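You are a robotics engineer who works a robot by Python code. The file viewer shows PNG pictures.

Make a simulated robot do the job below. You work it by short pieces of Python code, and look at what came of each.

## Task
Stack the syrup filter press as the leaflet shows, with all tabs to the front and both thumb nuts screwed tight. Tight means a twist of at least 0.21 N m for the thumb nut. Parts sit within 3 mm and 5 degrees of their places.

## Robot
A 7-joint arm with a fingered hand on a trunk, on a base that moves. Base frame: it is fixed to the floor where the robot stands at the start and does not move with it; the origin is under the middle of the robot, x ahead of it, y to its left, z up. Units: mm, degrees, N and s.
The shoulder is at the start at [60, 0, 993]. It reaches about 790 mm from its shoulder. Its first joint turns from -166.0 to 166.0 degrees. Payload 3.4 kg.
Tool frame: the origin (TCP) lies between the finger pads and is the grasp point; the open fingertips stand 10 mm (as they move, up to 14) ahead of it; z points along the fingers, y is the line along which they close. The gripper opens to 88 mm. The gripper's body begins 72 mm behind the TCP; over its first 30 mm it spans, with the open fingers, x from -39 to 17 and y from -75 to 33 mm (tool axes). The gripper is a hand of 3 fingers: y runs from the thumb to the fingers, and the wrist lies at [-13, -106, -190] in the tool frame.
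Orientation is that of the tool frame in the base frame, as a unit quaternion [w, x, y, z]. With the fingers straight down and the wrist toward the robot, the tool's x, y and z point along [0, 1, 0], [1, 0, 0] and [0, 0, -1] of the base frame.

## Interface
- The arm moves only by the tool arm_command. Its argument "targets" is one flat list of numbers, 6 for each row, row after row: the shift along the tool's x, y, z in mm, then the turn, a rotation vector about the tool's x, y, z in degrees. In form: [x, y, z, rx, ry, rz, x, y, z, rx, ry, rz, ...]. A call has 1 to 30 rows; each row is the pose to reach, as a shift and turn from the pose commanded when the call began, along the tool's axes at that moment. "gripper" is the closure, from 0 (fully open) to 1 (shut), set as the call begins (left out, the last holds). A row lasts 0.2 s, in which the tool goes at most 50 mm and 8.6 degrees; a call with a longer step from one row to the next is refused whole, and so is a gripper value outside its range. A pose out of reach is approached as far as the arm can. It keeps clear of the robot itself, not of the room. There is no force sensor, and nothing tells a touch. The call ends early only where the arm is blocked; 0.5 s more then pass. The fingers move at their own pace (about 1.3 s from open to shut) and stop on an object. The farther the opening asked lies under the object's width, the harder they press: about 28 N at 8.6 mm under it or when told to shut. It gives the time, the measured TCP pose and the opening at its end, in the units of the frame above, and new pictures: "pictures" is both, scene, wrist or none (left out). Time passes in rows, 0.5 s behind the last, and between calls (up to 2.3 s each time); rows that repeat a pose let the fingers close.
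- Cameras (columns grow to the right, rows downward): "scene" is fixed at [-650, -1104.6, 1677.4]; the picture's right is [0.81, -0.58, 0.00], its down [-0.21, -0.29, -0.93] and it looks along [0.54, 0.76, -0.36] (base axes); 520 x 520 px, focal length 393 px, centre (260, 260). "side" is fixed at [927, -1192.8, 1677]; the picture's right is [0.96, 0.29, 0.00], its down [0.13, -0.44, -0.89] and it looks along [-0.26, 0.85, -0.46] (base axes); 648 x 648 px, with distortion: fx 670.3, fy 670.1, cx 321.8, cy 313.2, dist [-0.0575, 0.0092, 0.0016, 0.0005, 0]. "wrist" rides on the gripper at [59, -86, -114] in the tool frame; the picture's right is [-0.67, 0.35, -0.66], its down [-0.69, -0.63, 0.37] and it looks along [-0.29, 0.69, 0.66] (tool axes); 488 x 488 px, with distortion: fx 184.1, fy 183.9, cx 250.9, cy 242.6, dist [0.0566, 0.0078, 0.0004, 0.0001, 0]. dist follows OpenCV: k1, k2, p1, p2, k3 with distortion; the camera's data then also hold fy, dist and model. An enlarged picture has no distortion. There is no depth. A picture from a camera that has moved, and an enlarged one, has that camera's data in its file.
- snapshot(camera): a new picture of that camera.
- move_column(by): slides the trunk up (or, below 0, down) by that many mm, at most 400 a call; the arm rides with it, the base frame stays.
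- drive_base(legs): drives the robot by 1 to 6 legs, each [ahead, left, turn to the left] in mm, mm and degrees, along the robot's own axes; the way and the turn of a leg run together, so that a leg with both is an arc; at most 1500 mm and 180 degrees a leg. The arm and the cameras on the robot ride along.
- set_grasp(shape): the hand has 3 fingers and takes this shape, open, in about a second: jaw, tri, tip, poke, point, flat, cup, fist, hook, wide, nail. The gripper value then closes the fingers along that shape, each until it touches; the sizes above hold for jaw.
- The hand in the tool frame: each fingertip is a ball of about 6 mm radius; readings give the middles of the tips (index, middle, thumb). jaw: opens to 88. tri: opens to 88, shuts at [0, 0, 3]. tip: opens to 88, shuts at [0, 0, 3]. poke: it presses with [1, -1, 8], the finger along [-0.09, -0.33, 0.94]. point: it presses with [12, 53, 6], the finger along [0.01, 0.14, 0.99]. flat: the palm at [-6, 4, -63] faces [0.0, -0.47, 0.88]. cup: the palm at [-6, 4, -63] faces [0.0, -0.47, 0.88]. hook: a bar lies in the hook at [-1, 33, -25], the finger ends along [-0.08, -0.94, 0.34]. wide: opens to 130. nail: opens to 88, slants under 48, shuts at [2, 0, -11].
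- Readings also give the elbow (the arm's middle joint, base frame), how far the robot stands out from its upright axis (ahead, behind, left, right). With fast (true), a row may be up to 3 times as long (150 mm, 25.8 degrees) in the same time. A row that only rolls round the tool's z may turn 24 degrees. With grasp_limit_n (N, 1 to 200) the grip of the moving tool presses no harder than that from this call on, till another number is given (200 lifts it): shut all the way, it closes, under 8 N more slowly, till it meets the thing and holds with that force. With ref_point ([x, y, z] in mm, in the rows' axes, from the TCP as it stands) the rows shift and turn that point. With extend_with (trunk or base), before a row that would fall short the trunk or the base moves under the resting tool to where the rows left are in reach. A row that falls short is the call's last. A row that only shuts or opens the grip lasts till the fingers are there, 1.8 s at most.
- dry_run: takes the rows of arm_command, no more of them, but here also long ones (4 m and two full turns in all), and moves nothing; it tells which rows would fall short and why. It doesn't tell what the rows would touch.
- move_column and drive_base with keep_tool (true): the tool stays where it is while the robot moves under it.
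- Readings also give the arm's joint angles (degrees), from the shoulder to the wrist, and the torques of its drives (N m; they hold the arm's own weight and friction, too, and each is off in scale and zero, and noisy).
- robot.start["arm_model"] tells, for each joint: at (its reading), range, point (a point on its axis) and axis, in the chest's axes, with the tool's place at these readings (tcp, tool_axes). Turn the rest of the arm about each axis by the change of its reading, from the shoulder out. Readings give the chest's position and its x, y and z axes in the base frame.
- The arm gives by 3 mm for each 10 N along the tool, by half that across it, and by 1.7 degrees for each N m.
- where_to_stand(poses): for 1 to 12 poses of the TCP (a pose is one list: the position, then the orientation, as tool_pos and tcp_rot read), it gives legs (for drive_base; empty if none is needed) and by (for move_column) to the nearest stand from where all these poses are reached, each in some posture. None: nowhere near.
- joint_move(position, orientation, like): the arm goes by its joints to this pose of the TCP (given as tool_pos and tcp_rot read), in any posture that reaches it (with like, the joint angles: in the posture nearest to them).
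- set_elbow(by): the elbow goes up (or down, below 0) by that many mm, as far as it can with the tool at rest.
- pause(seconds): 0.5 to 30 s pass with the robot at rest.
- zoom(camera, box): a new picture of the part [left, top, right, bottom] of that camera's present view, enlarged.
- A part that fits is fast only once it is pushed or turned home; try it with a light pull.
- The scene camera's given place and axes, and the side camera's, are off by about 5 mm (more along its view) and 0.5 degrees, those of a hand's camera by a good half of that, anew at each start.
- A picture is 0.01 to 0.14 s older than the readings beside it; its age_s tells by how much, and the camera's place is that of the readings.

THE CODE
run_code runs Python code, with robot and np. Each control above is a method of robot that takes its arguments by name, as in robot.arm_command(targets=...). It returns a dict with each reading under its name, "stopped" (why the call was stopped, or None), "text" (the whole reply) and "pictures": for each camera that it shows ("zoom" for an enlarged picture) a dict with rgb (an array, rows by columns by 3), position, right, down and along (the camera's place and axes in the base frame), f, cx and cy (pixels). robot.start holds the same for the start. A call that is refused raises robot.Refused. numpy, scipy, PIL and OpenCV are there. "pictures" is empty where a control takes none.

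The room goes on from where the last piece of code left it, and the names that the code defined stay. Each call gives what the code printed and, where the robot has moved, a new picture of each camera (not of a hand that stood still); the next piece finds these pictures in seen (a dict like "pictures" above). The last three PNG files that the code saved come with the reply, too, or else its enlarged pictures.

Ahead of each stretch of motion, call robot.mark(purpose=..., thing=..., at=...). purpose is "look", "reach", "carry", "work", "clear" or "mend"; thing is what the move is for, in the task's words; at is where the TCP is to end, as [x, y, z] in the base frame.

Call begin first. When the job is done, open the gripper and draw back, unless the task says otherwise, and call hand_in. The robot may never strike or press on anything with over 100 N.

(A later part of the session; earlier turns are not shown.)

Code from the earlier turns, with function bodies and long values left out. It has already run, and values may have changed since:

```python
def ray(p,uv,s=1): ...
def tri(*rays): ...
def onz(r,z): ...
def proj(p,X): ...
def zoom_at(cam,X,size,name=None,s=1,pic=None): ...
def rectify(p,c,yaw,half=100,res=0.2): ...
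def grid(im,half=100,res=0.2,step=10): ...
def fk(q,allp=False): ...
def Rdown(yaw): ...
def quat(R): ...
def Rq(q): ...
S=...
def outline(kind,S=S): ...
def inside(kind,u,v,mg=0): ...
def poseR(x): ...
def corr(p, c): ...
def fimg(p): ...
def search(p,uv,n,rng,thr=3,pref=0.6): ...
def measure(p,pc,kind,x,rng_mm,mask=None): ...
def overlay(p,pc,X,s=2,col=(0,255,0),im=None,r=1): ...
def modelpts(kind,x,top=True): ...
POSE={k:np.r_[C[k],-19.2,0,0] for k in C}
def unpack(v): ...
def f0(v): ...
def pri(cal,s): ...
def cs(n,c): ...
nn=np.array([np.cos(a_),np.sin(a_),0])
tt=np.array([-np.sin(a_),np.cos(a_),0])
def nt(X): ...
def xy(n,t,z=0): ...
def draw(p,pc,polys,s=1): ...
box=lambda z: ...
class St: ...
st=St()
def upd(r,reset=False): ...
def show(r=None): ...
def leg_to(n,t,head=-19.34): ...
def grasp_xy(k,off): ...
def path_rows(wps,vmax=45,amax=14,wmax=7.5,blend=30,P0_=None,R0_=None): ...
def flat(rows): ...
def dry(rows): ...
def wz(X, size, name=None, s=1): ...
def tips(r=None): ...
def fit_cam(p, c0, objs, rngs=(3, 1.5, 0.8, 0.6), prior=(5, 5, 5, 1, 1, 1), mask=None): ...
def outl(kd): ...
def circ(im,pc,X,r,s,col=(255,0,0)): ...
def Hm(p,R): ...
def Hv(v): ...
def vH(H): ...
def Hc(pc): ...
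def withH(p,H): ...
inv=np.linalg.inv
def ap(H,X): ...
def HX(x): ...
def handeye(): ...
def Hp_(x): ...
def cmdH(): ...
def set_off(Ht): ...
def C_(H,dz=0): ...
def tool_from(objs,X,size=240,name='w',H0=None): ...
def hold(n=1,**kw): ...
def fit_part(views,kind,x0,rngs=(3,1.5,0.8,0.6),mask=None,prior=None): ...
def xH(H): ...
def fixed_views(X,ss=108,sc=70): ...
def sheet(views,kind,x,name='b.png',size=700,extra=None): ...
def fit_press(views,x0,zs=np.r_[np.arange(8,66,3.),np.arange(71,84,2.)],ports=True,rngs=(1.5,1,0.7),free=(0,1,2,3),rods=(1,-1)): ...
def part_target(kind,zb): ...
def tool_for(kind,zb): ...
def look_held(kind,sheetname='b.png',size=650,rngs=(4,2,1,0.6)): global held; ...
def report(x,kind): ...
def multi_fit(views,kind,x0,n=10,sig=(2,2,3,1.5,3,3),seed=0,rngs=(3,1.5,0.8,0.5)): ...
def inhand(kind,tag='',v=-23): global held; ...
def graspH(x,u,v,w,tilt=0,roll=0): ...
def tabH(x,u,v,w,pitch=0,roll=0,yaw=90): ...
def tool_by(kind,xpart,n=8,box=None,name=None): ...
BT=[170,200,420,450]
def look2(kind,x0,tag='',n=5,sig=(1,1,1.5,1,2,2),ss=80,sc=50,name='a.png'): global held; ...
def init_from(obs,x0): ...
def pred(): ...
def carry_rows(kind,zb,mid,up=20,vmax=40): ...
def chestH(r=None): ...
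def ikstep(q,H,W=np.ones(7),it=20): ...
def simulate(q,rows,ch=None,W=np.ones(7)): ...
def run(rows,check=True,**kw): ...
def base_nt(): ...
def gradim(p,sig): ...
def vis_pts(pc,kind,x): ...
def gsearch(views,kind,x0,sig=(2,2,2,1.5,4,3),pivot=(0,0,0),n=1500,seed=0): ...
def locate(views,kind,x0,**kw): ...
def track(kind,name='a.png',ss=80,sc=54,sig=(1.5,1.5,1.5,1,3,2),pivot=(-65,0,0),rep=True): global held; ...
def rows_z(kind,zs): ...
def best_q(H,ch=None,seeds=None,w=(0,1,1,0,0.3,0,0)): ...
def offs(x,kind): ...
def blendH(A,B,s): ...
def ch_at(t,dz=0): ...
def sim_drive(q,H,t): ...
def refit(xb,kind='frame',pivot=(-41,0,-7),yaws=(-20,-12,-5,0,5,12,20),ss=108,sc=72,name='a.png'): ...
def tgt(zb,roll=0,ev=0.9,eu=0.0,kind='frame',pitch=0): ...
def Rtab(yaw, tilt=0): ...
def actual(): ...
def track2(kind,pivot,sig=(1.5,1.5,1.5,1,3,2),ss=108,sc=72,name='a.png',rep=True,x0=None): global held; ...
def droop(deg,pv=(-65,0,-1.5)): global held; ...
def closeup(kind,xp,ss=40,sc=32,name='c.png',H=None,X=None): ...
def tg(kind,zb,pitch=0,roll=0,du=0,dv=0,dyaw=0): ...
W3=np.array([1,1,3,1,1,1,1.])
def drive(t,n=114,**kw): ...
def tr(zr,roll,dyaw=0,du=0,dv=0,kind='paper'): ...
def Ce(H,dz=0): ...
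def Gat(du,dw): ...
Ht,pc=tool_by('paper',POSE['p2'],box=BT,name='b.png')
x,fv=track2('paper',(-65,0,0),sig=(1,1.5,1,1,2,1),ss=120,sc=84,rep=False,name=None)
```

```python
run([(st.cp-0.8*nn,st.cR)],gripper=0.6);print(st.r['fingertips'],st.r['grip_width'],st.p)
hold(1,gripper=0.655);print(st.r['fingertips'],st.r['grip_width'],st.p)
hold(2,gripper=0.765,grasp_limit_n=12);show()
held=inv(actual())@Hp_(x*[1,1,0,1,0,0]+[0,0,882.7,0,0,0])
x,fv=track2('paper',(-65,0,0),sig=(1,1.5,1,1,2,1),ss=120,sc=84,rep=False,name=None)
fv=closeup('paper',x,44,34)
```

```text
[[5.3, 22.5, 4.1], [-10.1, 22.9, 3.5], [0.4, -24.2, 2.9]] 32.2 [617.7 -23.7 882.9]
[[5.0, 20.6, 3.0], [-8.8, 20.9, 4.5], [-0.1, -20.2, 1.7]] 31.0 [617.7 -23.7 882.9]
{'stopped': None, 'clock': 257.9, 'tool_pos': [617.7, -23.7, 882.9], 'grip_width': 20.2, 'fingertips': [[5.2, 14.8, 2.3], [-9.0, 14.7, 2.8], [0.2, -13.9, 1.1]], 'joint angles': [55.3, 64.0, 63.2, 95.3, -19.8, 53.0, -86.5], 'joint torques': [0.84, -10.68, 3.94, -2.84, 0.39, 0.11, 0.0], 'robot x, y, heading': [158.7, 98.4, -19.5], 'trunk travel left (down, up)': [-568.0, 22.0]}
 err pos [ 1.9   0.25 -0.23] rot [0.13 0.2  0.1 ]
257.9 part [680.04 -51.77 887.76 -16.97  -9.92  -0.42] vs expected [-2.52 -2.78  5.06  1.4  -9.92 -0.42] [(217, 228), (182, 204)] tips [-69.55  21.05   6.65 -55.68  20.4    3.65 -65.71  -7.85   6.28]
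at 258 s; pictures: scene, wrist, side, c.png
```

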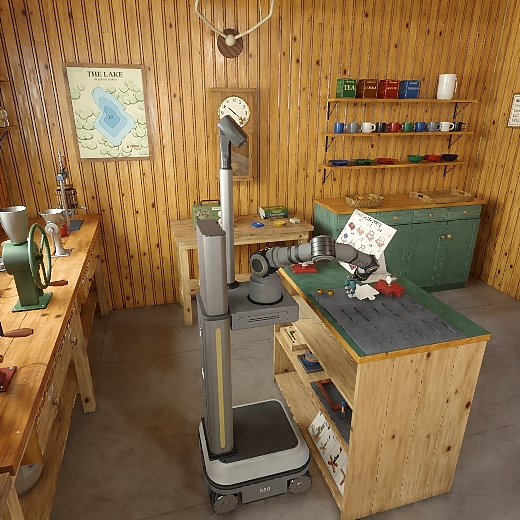

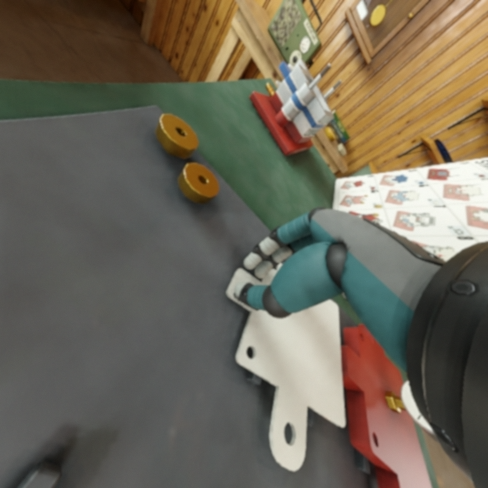

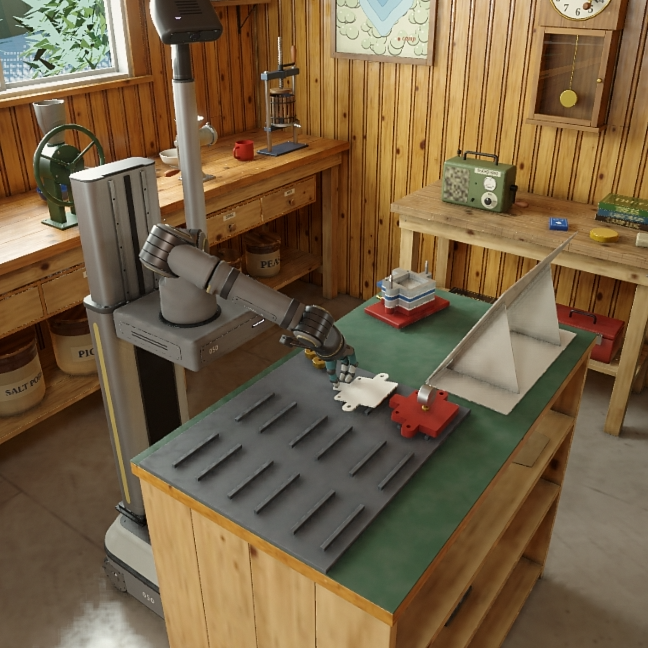

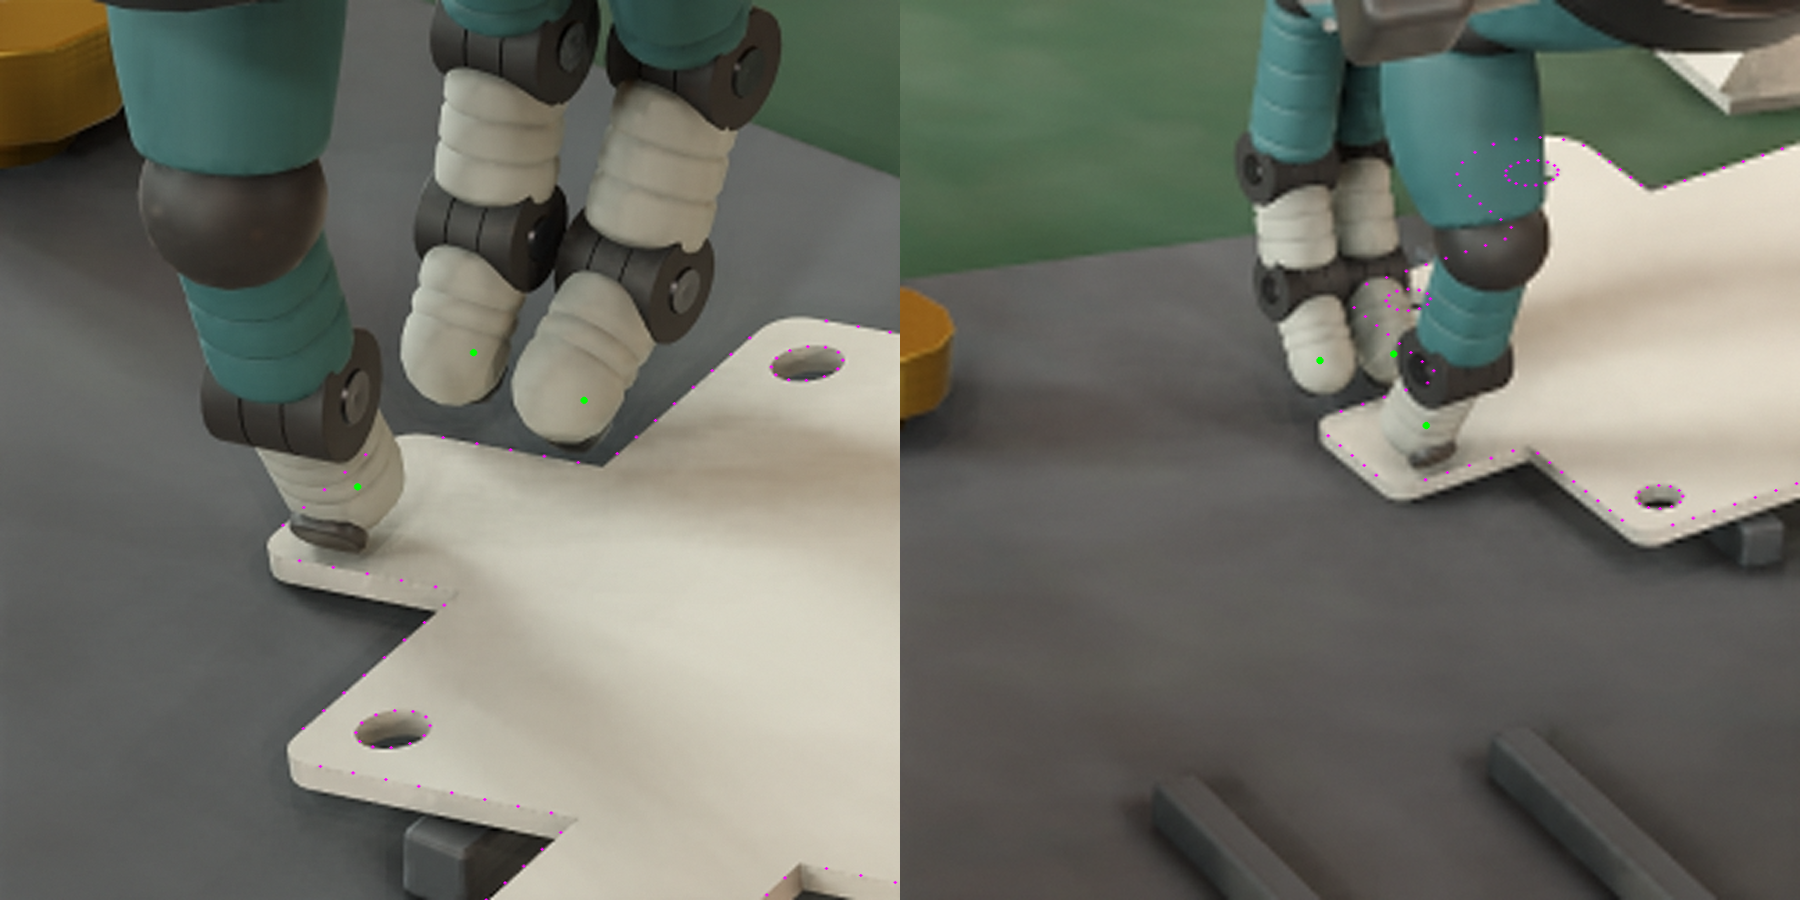

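```python
robot.mark(purpose='mend',thing='paper',at=[float(a) for a in st.cp])
run([(st.cp-3.5*tt-1.5*nn,st.cR)],gripper=0.55);show()
fv=fixed_views(np.array(POSE['p2'][:3]),120,84)
xp2,q=locate(fv,'paper',np.r_[x[:2],882.7,x[3],0,0],sig=(1.5,2,1,1.5,2,1));print(xp2,xp2-POSE['p2'],q)
print(ap(inv(Hp_(xp2))@actual(),st.r['fingertips']),xH(inv(Hp_(xp2))@actual()))
fv=closeup('paper',xp2,60,44)
```

```text
{'stopped': None, 'clock': 258.6, 'tool_pos': [614.0, -27.3, 882.3], 'grip_width': 39.0, 'fingertips': [[5.4, 26.5, 3.8], [-8.9, 25.4, 3.0], [0.1, -27.8, 4.0]], 'joint angles': [55.9, 63.9, 63.2, 95.7, -19.8, 53.1, -86.9], 'joint torques': [1.05, -10.98, 4.12, -2.79, 0.48, 0.01, 0.05], 'robot x, y, heading': [158.7, 98.4, -19.5], 'trunk travel left (down, up)': [-568.0, 22.0]}
 err pos [ 0.77 -0.55 -0.83] rot [0.13 0.2  0.1 ]
[680.85 -52.23 882.62 -16.98  -0.03   0.  ] [-1.05 -2.55 -0.01  2.45 -0.03  0.  ] [(216, 228), (185, 207)]
[[-72.75  28.5   -2.23]
 [-58.51  26.8   -1.52]
 [-69.69 -25.95  -3.73]] [-68.43   1.72   0.92 177.65  -0.26 178.65]
at 259 s; pictures: scene, wrist, side, c.png
```

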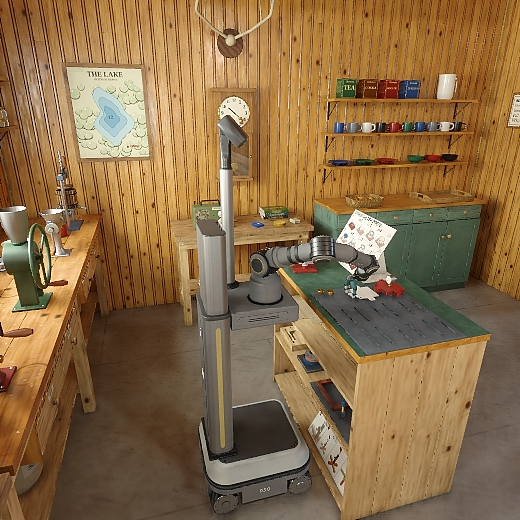

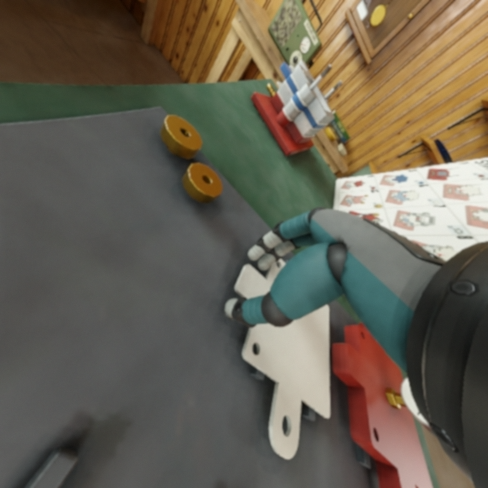

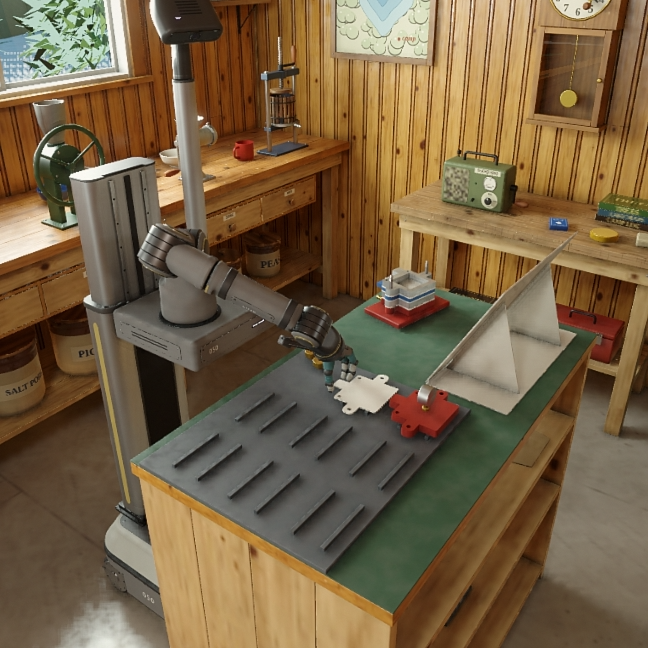

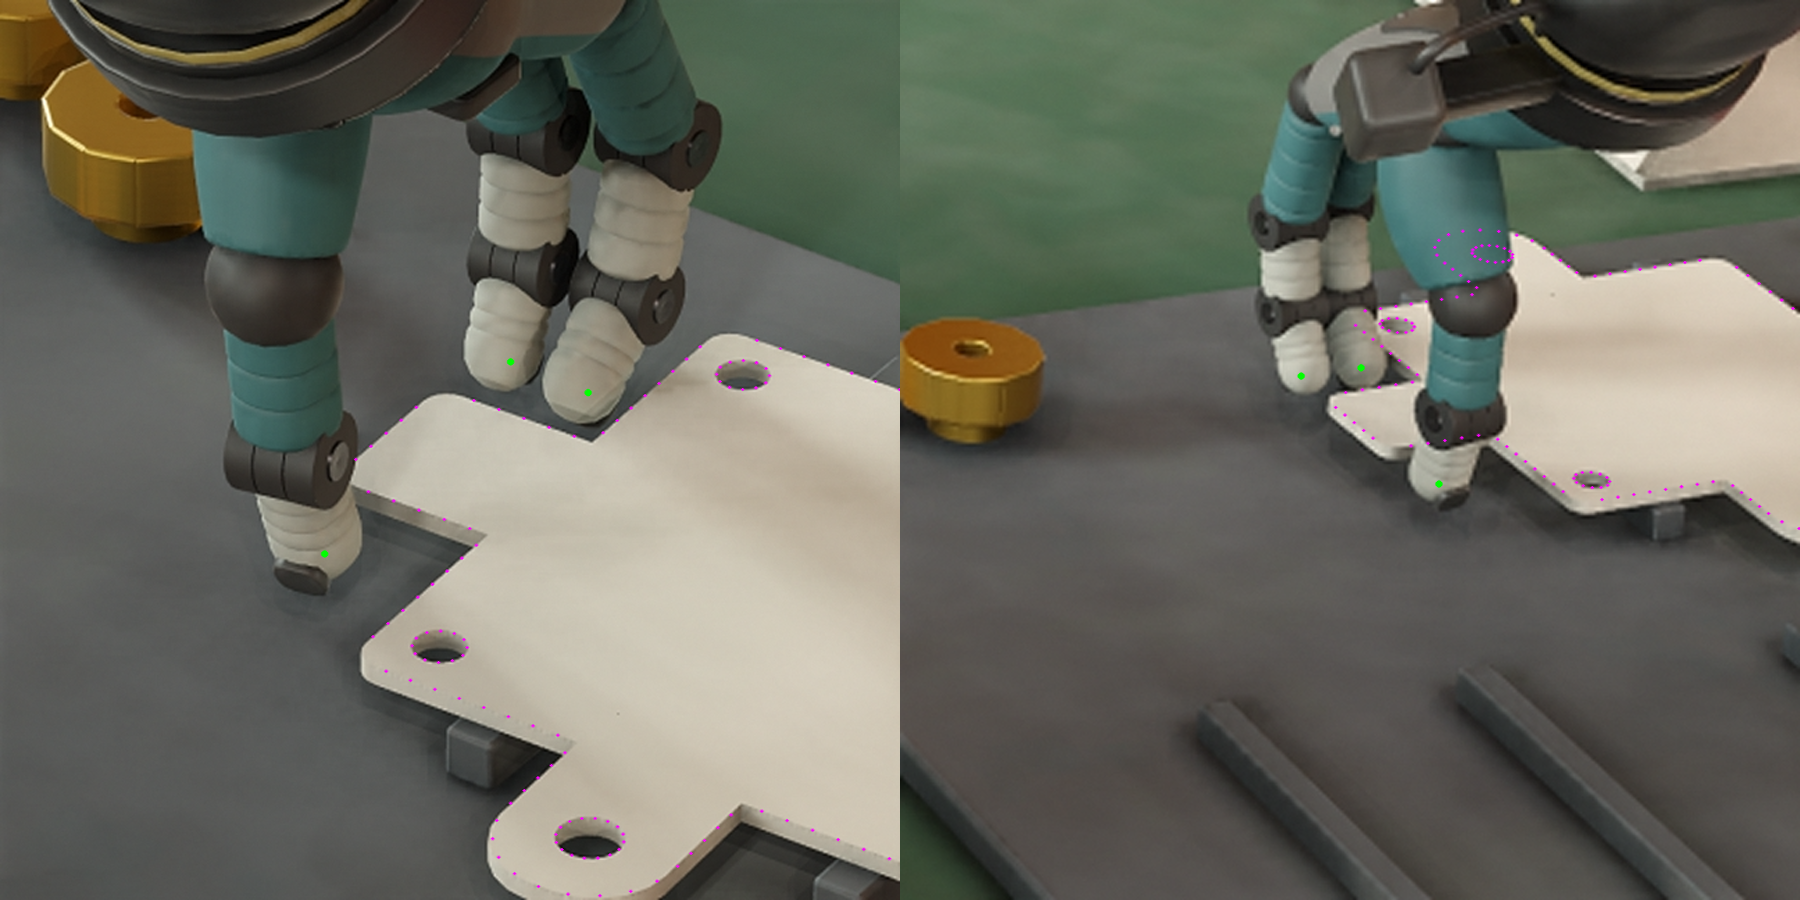

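```python
import inspect
POSE['p2']=np.array(xp2)*[1,1,1,1,0,0]
print(POSE)
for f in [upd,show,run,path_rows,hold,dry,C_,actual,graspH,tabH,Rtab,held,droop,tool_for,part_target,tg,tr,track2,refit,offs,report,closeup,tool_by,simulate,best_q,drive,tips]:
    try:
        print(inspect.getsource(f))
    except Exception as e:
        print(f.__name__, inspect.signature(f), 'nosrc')
```

```text
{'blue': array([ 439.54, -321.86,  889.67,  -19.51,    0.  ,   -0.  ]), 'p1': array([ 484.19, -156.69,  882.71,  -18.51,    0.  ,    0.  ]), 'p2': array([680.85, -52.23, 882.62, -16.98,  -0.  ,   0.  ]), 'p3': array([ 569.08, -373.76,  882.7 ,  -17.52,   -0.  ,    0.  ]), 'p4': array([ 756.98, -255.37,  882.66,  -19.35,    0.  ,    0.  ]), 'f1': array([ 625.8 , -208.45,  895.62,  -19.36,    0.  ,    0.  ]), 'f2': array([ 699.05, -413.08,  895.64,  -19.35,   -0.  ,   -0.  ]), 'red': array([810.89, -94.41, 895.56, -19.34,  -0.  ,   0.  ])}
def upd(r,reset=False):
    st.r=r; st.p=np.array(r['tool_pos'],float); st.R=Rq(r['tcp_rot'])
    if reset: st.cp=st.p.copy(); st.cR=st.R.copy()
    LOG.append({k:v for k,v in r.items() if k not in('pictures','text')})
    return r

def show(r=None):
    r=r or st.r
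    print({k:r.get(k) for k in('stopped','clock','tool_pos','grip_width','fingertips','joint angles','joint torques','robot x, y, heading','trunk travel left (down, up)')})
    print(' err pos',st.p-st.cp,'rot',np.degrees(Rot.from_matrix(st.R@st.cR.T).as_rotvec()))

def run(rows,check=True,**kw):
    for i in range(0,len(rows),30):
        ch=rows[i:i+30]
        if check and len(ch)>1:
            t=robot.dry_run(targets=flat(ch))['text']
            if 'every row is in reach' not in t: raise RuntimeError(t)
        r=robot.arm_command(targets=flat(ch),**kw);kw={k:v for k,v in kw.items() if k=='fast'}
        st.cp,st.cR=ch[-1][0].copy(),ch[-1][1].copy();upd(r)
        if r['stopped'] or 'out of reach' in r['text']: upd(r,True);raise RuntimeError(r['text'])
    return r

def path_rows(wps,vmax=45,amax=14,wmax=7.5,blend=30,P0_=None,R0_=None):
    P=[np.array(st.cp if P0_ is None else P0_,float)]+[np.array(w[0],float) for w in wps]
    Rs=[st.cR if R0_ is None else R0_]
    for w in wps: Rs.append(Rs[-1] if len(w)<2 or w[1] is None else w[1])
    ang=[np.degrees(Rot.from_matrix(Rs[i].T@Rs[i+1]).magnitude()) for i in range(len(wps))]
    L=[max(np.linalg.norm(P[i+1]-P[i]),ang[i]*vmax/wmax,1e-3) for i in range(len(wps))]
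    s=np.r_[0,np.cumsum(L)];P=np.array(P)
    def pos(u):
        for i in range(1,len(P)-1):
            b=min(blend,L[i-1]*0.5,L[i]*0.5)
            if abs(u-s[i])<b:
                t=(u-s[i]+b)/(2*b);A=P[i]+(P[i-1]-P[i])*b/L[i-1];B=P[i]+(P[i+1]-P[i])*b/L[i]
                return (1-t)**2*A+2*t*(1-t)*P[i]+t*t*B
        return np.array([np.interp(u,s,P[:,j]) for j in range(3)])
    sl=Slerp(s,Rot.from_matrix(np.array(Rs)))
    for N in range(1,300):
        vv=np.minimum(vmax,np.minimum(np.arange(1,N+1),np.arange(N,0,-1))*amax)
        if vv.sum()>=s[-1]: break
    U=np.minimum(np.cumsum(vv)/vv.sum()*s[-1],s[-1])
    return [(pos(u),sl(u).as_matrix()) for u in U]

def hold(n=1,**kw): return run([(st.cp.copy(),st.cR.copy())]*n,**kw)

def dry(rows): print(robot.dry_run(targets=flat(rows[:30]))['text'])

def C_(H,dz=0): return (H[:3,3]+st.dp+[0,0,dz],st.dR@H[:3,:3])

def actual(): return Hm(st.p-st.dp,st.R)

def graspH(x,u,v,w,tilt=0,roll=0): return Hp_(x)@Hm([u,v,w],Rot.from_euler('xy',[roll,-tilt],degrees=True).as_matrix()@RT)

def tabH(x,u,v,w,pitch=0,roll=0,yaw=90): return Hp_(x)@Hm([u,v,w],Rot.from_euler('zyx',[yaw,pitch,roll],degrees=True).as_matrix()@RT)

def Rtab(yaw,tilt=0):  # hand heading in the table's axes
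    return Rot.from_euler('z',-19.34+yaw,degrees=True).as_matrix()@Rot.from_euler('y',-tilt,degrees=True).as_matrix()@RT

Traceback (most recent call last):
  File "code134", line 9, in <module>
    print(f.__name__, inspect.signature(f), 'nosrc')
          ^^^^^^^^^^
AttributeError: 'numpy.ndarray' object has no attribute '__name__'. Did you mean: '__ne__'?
at 259 s; pictures: none, as the robot has not moved
```

```python
show()
print(ap(inv(Hp_(POSE['p2'])),tips()-st.dp))
fv=closeup('paper',POSE['p2'],40,32,'c.png')
Ht=tabH(POSE['p2'],-67,0.2,0,0,2.5)
print(C_(Ht)[0], st.cp, st.dR)
print(S)
```

```text
{'stopped': None, 'clock': 258.6, 'tool_pos': [614.0, -27.3, 882.3], 'grip_width': 39.0, 'fingertips': [[5.4, 26.5, 3.8], [-8.9, 25.4, 3.0], [0.1, -27.8, 4.0]], 'joint angles': [55.9, 63.9, 63.2, 95.7, -19.8, 53.1, -86.9], 'joint torques': [1.05, -10.98, 4.12, -2.79, 0.48, 0.01, 0.05], 'robot x, y, heading': [158.7, 98.4, -19.5], 'trunk travel left (down, up)': [-568.0, 22.0]}
 err pos [ 0.77 -0.55 -0.83] rot [0.13 0.2  0.1 ]
[[-72.75  28.5   -2.27]
 [-58.51  26.8   -1.55]
 [-69.69 -25.95  -3.77]]
[614.93 -29.17 881.42] [613.23 -26.75 883.13] [[1. 0. 0.]
 [0. 1. 0.]
 [0. 0. 1.]]
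{'B': np.float64(50.01491542149253), 'H': np.float64(68.00176088761455), 'E': np.float64(13.178244354511698), 'rh': np.float64(4.619856284069405), 'pu': np.float64(40.9982571096326), 'pv': np.float64(40.997932838952686), 'rp': np.float64(3.810946122818155), 'T': np.float64(75.99765501691725), 'tw': np.float64(14.059823730476085), 'to': np.float64(27.954106217165485), 't_paper': np.float64(3.0564404768656894), 't_frame': np.float64(16.009473722323982), 't_blue': np.float64(10.063757700932527), 't_red': np.float64(15.938797179005386)}
at 259 s; pictures: c.png
```

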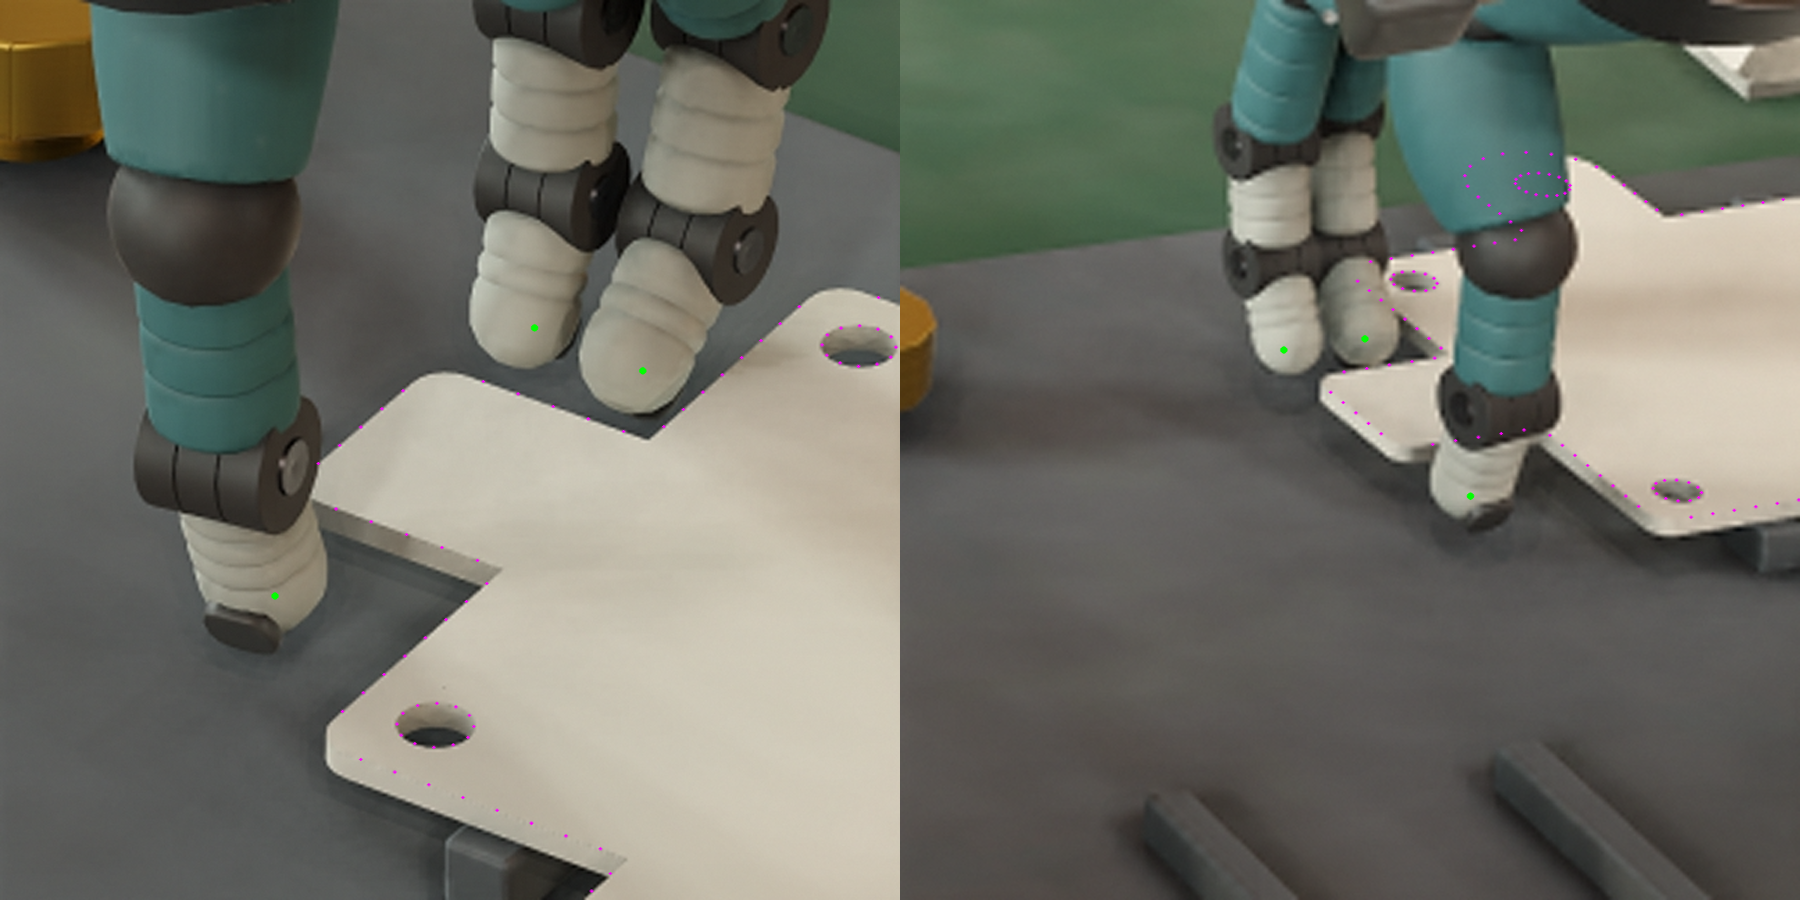

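```python
robot.mark(purpose='reach',thing='filter paper 4',at=[615,-29,881])
Ht=tabH(POSE['p2'],-67,0.2,-0.4,0,2.5)
p,R=C_(Ht)
run([(p,R)]*2,gripper=0.645)
show()
print(ap(inv(Hp_(POSE['p2'])),tips()-st.dp), xH(inv(Hp_(POSE['p2']))@actual()))
fv=closeup('paper',POSE['p2'],40,32,'c.png')
```

```text
{'stopped': None, 'clock': 259.4, 'tool_pos': [615.5, -29.2, 880.1], 'grip_width': 32.0, 'fingertips': [[5.1, 21.3, 2.9], [-9.5, 21.3, 3.0], [-0.2, -21.5, 2.2]], 'joint angles': [55.2, 66.0, 63.2, 93.1, -19.8, 55.8, -89.4], 'joint torques': [0.84, -11.04, 4.12, -2.75, 0.49, 0.04, 0.02], 'robot x, y, heading': [158.7, 98.4, -19.5], 'trunk travel left (down, up)': [-568.0, 22.0]}
 err pos [ 0.57 -0.03 -0.92] rot [ 0.22  0.34 -0.03]
[[-71.55  21.75  -3.21]
 [-56.95  21.75  -3.41]
 [-66.28 -21.04  -4.49]] [-66.44   0.34  -1.32 179.97  -0.39 177.39]
at 259 s; pictures: scene, wrist, side, c.png
```

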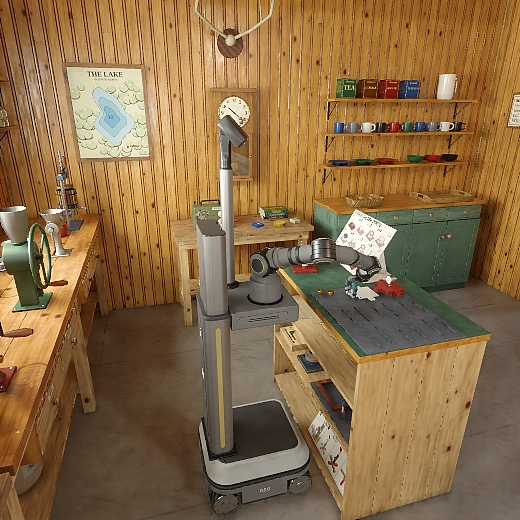

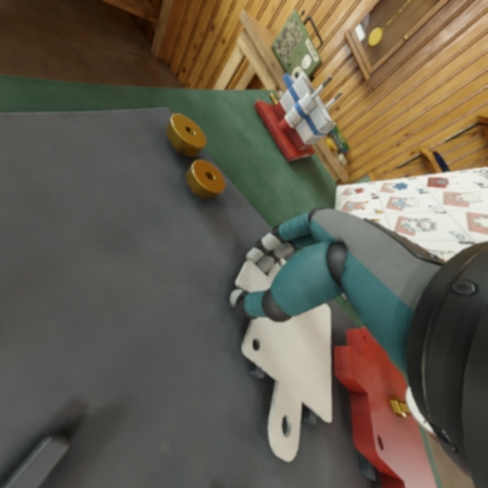

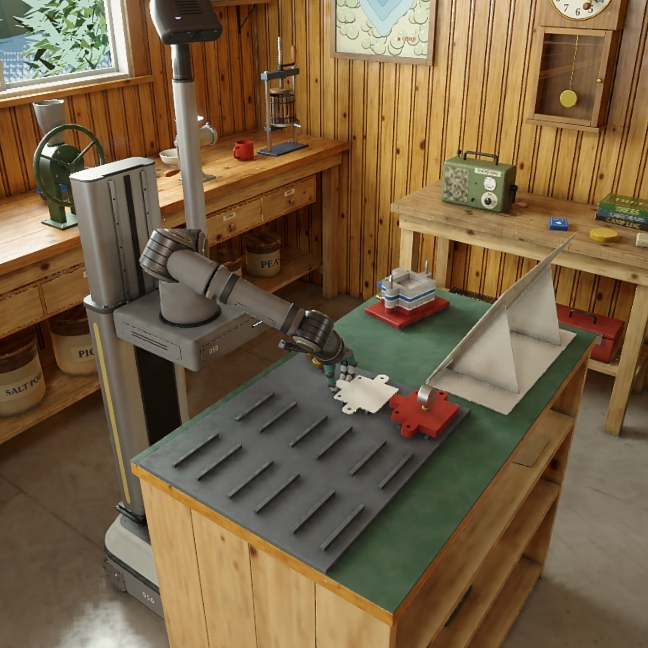

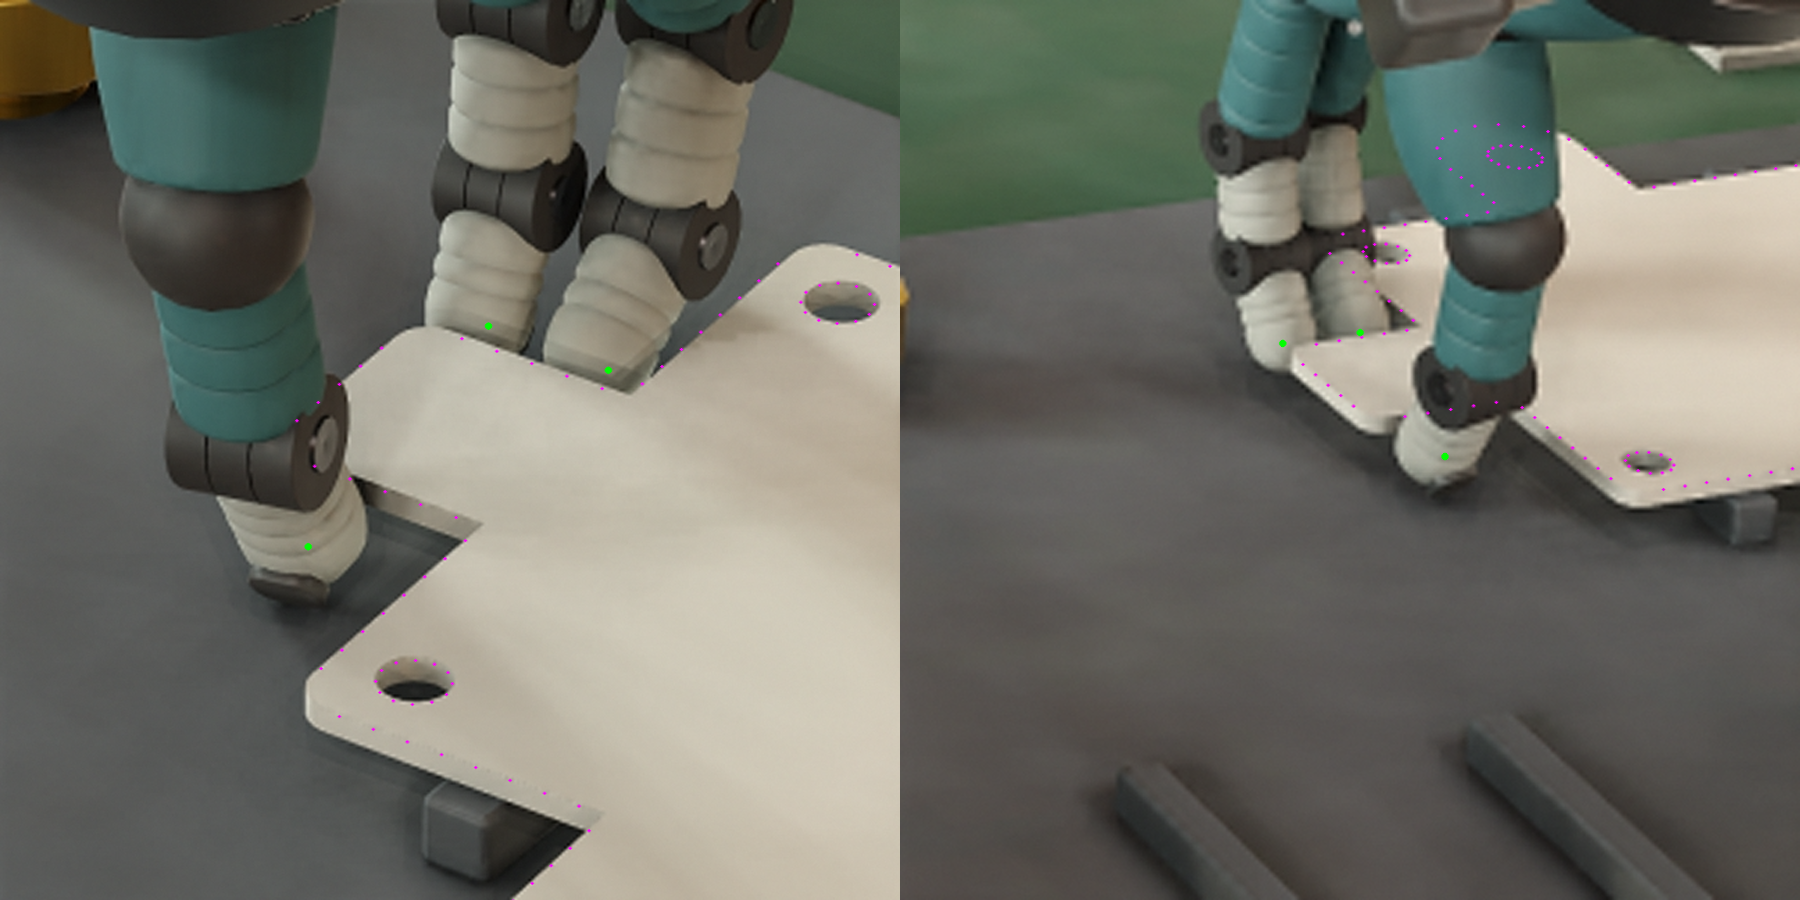

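```python
run([(st.cp+[0,0,0.6],st.cR.copy())]*2,gripper=0.765,grasp_limit_n=12)
show()
held=inv(actual())@Hp_(POSE['p2'])
x,fv=track2('paper',(-65,0,0),name=None,rep=False)
fv=closeup('paper',x,50,36,'c.png',X=st.p+[20,-8,0])
```

```text
{'stopped': None, 'clock': 260.5, 'tool_pos': [615.3, -28.6, 882.7], 'grip_width': 25.7, 'fingertips': [[4.7, 17.6, 3.3], [-8.4, 18.5, 3.0], [0.1, -18.5, 2.0]], 'joint angles': [55.3, 65.8, 63.4, 93.2, -19.7, 55.8, -89.3], 'joint torques': [0.87, -10.67, 4.06, -2.79, 0.53, 0.12, 0.0], 'robot x, y, heading': [158.7, 98.4, -19.5], 'trunk travel left (down, up)': [-568.0, 22.0]}
 err pos [0.37 0.57 1.08] rot [ 0.1   0.36 -0.14]
260.5 part [680.94 -52.1  883.4  -17.05   0.97   0.14] vs expected [ 0.1   0.13  0.79 -0.07  0.97  0.14] [(206, 223), (164, 192)] tips [-71.51  18.34  -3.26 -58.42  19.22  -2.79 -66.96 -17.78  -3.4 ]
at 261 s; pictures: scene, wrist, side, c.png
```

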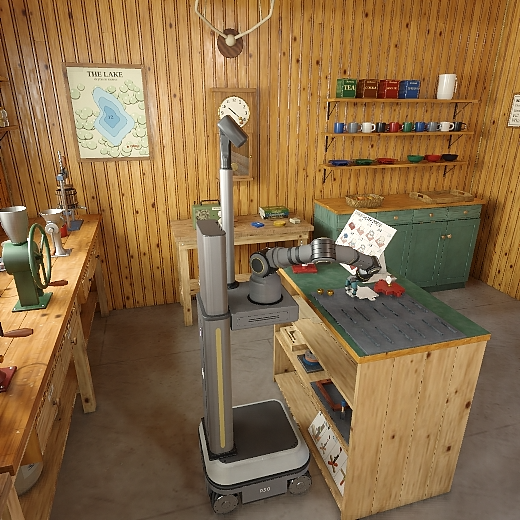

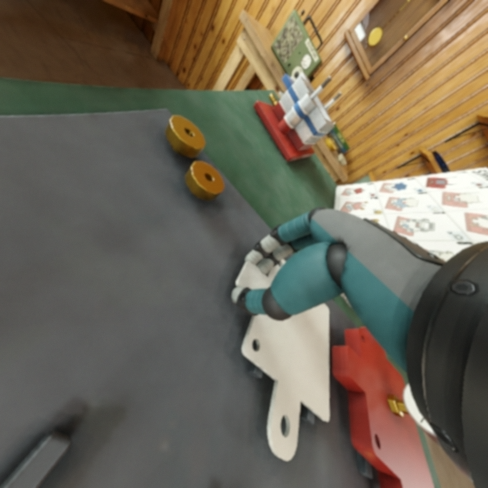

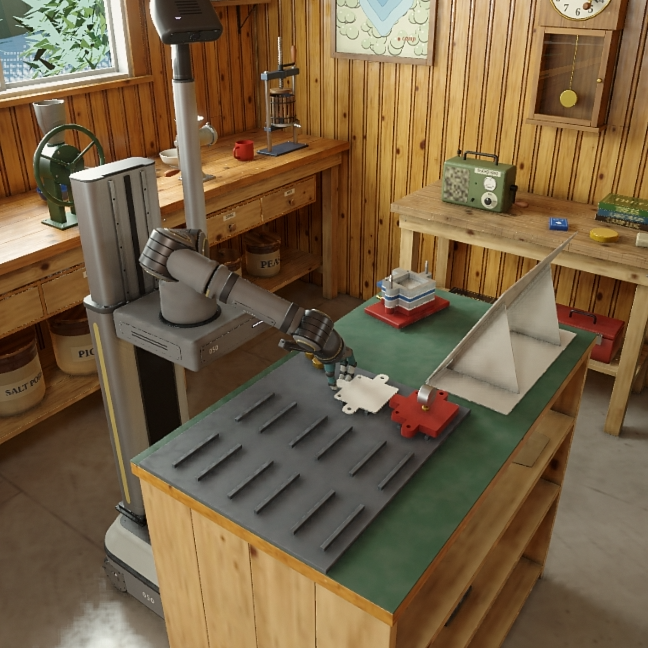

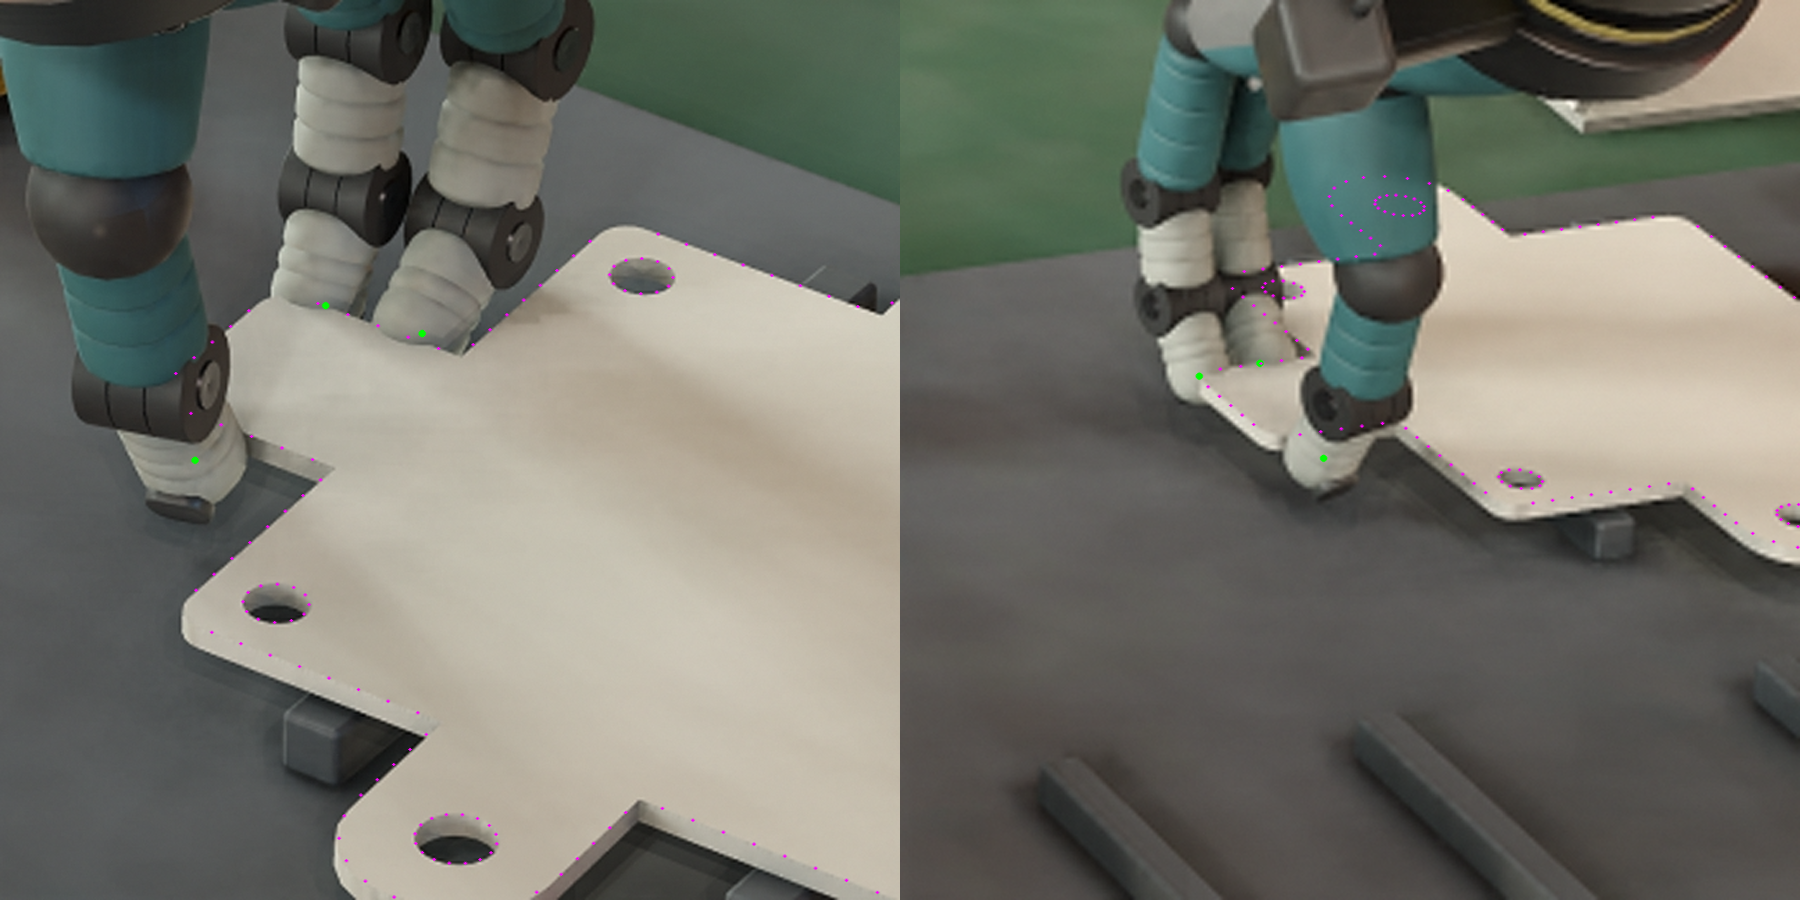

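```python
held0=held.copy()
droop(6.5)
Hh=tool_for('paper',98)
Hl=Hp_(np.r_[POSE['p2'][:3]+[0,0,55],POSE['p2'][3:]])@inv(held)
Hm_=Hh.copy();Hm_[:3,3]+=-tt*150+nn*20+[0,0,22]
wps=[C_(Hl),C_(Hm_),C_(Hh,14),C_(Hh)]
rows=path_rows(wps,vmax=42,amax=9,blend=35)
print(len(rows));dry(rows)
np.set_printoptions(linewidth=160)
print(simulate(st.r['joint angles'],rows,W=W3)[::2].round(0))
for p,R in rows[::2]:
    H=Hm(p-st.dp,R)@held;print(nt(H[:3,3]),H[2,3].round(1),xH(H)[3:])
```

```text
17
every row is in reach
fingertips at the last pose, as now bent (base frame): [[638.0, 441.0, 994.0], [649.0, 433.0, 996.0], [623.0, 408.0, 995.0]]
[[ 57.  64.  64.  95. -19.  55. -90.   0.]
 [ 62.  57.  69. 101. -15.  51. -92.   0.]
 [ 61.  48.  73. 112.  -9.  42. -84.   0.]
 [ 57.  38.  78. 119.  -3.  32. -75.   0.]
 [ 49.  28.  81. 122.   4.  25. -63.   0.]
 [ 31.  18.  75. 119.   5.  21. -47.   0.]
 [  0.  23.  56. 108. -15.  21. -21.   0.]
 [-17.  30.  47.  96. -28.  24.  -6.   0.]
 [-21.  33.  44.  95. -32.  23.  -2.   0.]]
[659.42 175.91 885.34] 885.3 [-16.91   5.96   0.13]
[657.66 181.22 930.9 ] 930.9 [-16.98   0.29   0.01]
[633.47 236.91 956.91] 956.9 [-20.49   0.     0.  ]
[604.05 304.3  978.32] 978.3 [-24.38   0.     0.  ]
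[574.33 371.71 999.72] 999.7 [-28.28   0.     0.  ]
[ 546.17  439.96 1018.53] 1018.5 [-32.17   0.     0.  ]
[ 533.38  518.67 1017.26] 1017.3 [-32.23   0.     0.  ]
[ 525.41  578.43 1014.08] 1014.1 [-32.23   0.     0.  ]
[523.84 590.18 999.45] 999.5 [-32.23   0.     0.  ]
at 261 s; pictures: scene, wrist, side
```

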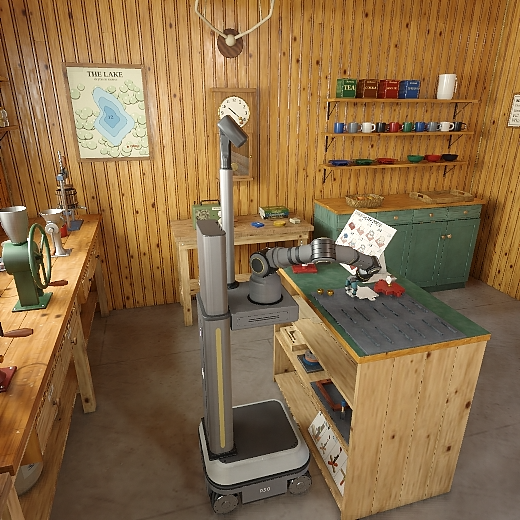

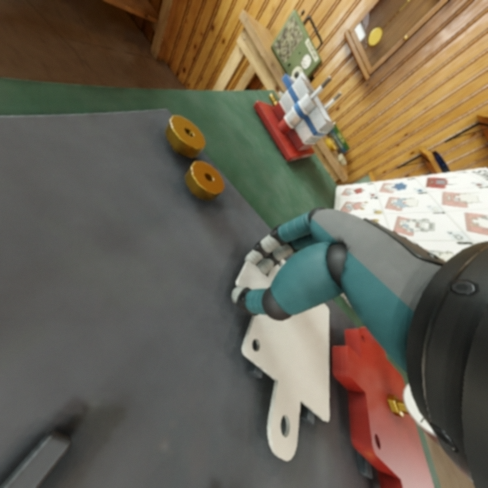

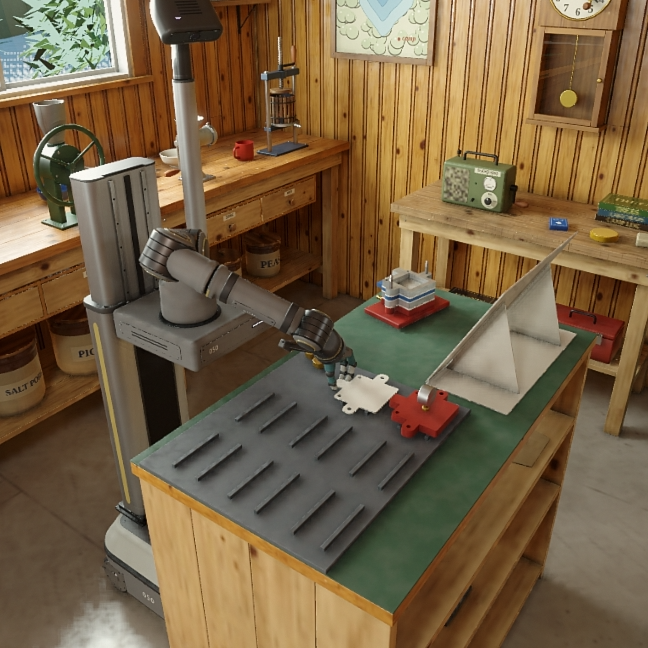

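```python
robot.mark(purpose='carry',thing='filter paper 4',at=[float(v) for v in C_(tool_for('paper',56))[0]])
rows=path_rows(wps,vmax=36,amax=8,blend=35)
run(rows);show()
x,fv=track2('paper',(-65,0,0),sig=(1.5,1.5,1.5,2,4,2))
```

```text
{'stopped': None, 'clock': 265.6, 'tool_pos': [633.1, 422.4, 997.4], 'grip_width': 24.7, 'fingertips': [[3.6, 15.9, 3.5], [-8.4, 18.5, 3.0], [-0.9, -18.7, 1.7]], 'joint angles': [-24.6, 31.4, 38.5, 94.6, -22.5, 21.8, -9.5], 'joint torques': [1.09, -11.04, 2.08, -5.03, 0.14, -0.6, -0.07], 'robot x, y, heading': [158.7, 98.4, -19.5], 'trunk travel left (down, up)': [-568.0, 22.0]}
 err pos [ 1.57 -0.52  0.01] rot [0.   0.25 0.15]
265.6 part [692.78 382.23 997.41 -31.35   1.97   0.13] vs expected [ 1.37 -0.8  -1.8   0.73  1.75  0.27] [(205, 222), (176, 195)] tips [-71.42  17.49  -4.59 -59.62  19.91  -2.16 -67.52 -17.21  -3.39]
underside holes off the rods: L [ 2.06  0.63 96.12] R [ 4.12  0.65 95.8 ] ypr [0.87 1.97 0.13]
at 266 s; pictures: scene, wrist, side, a.png
```

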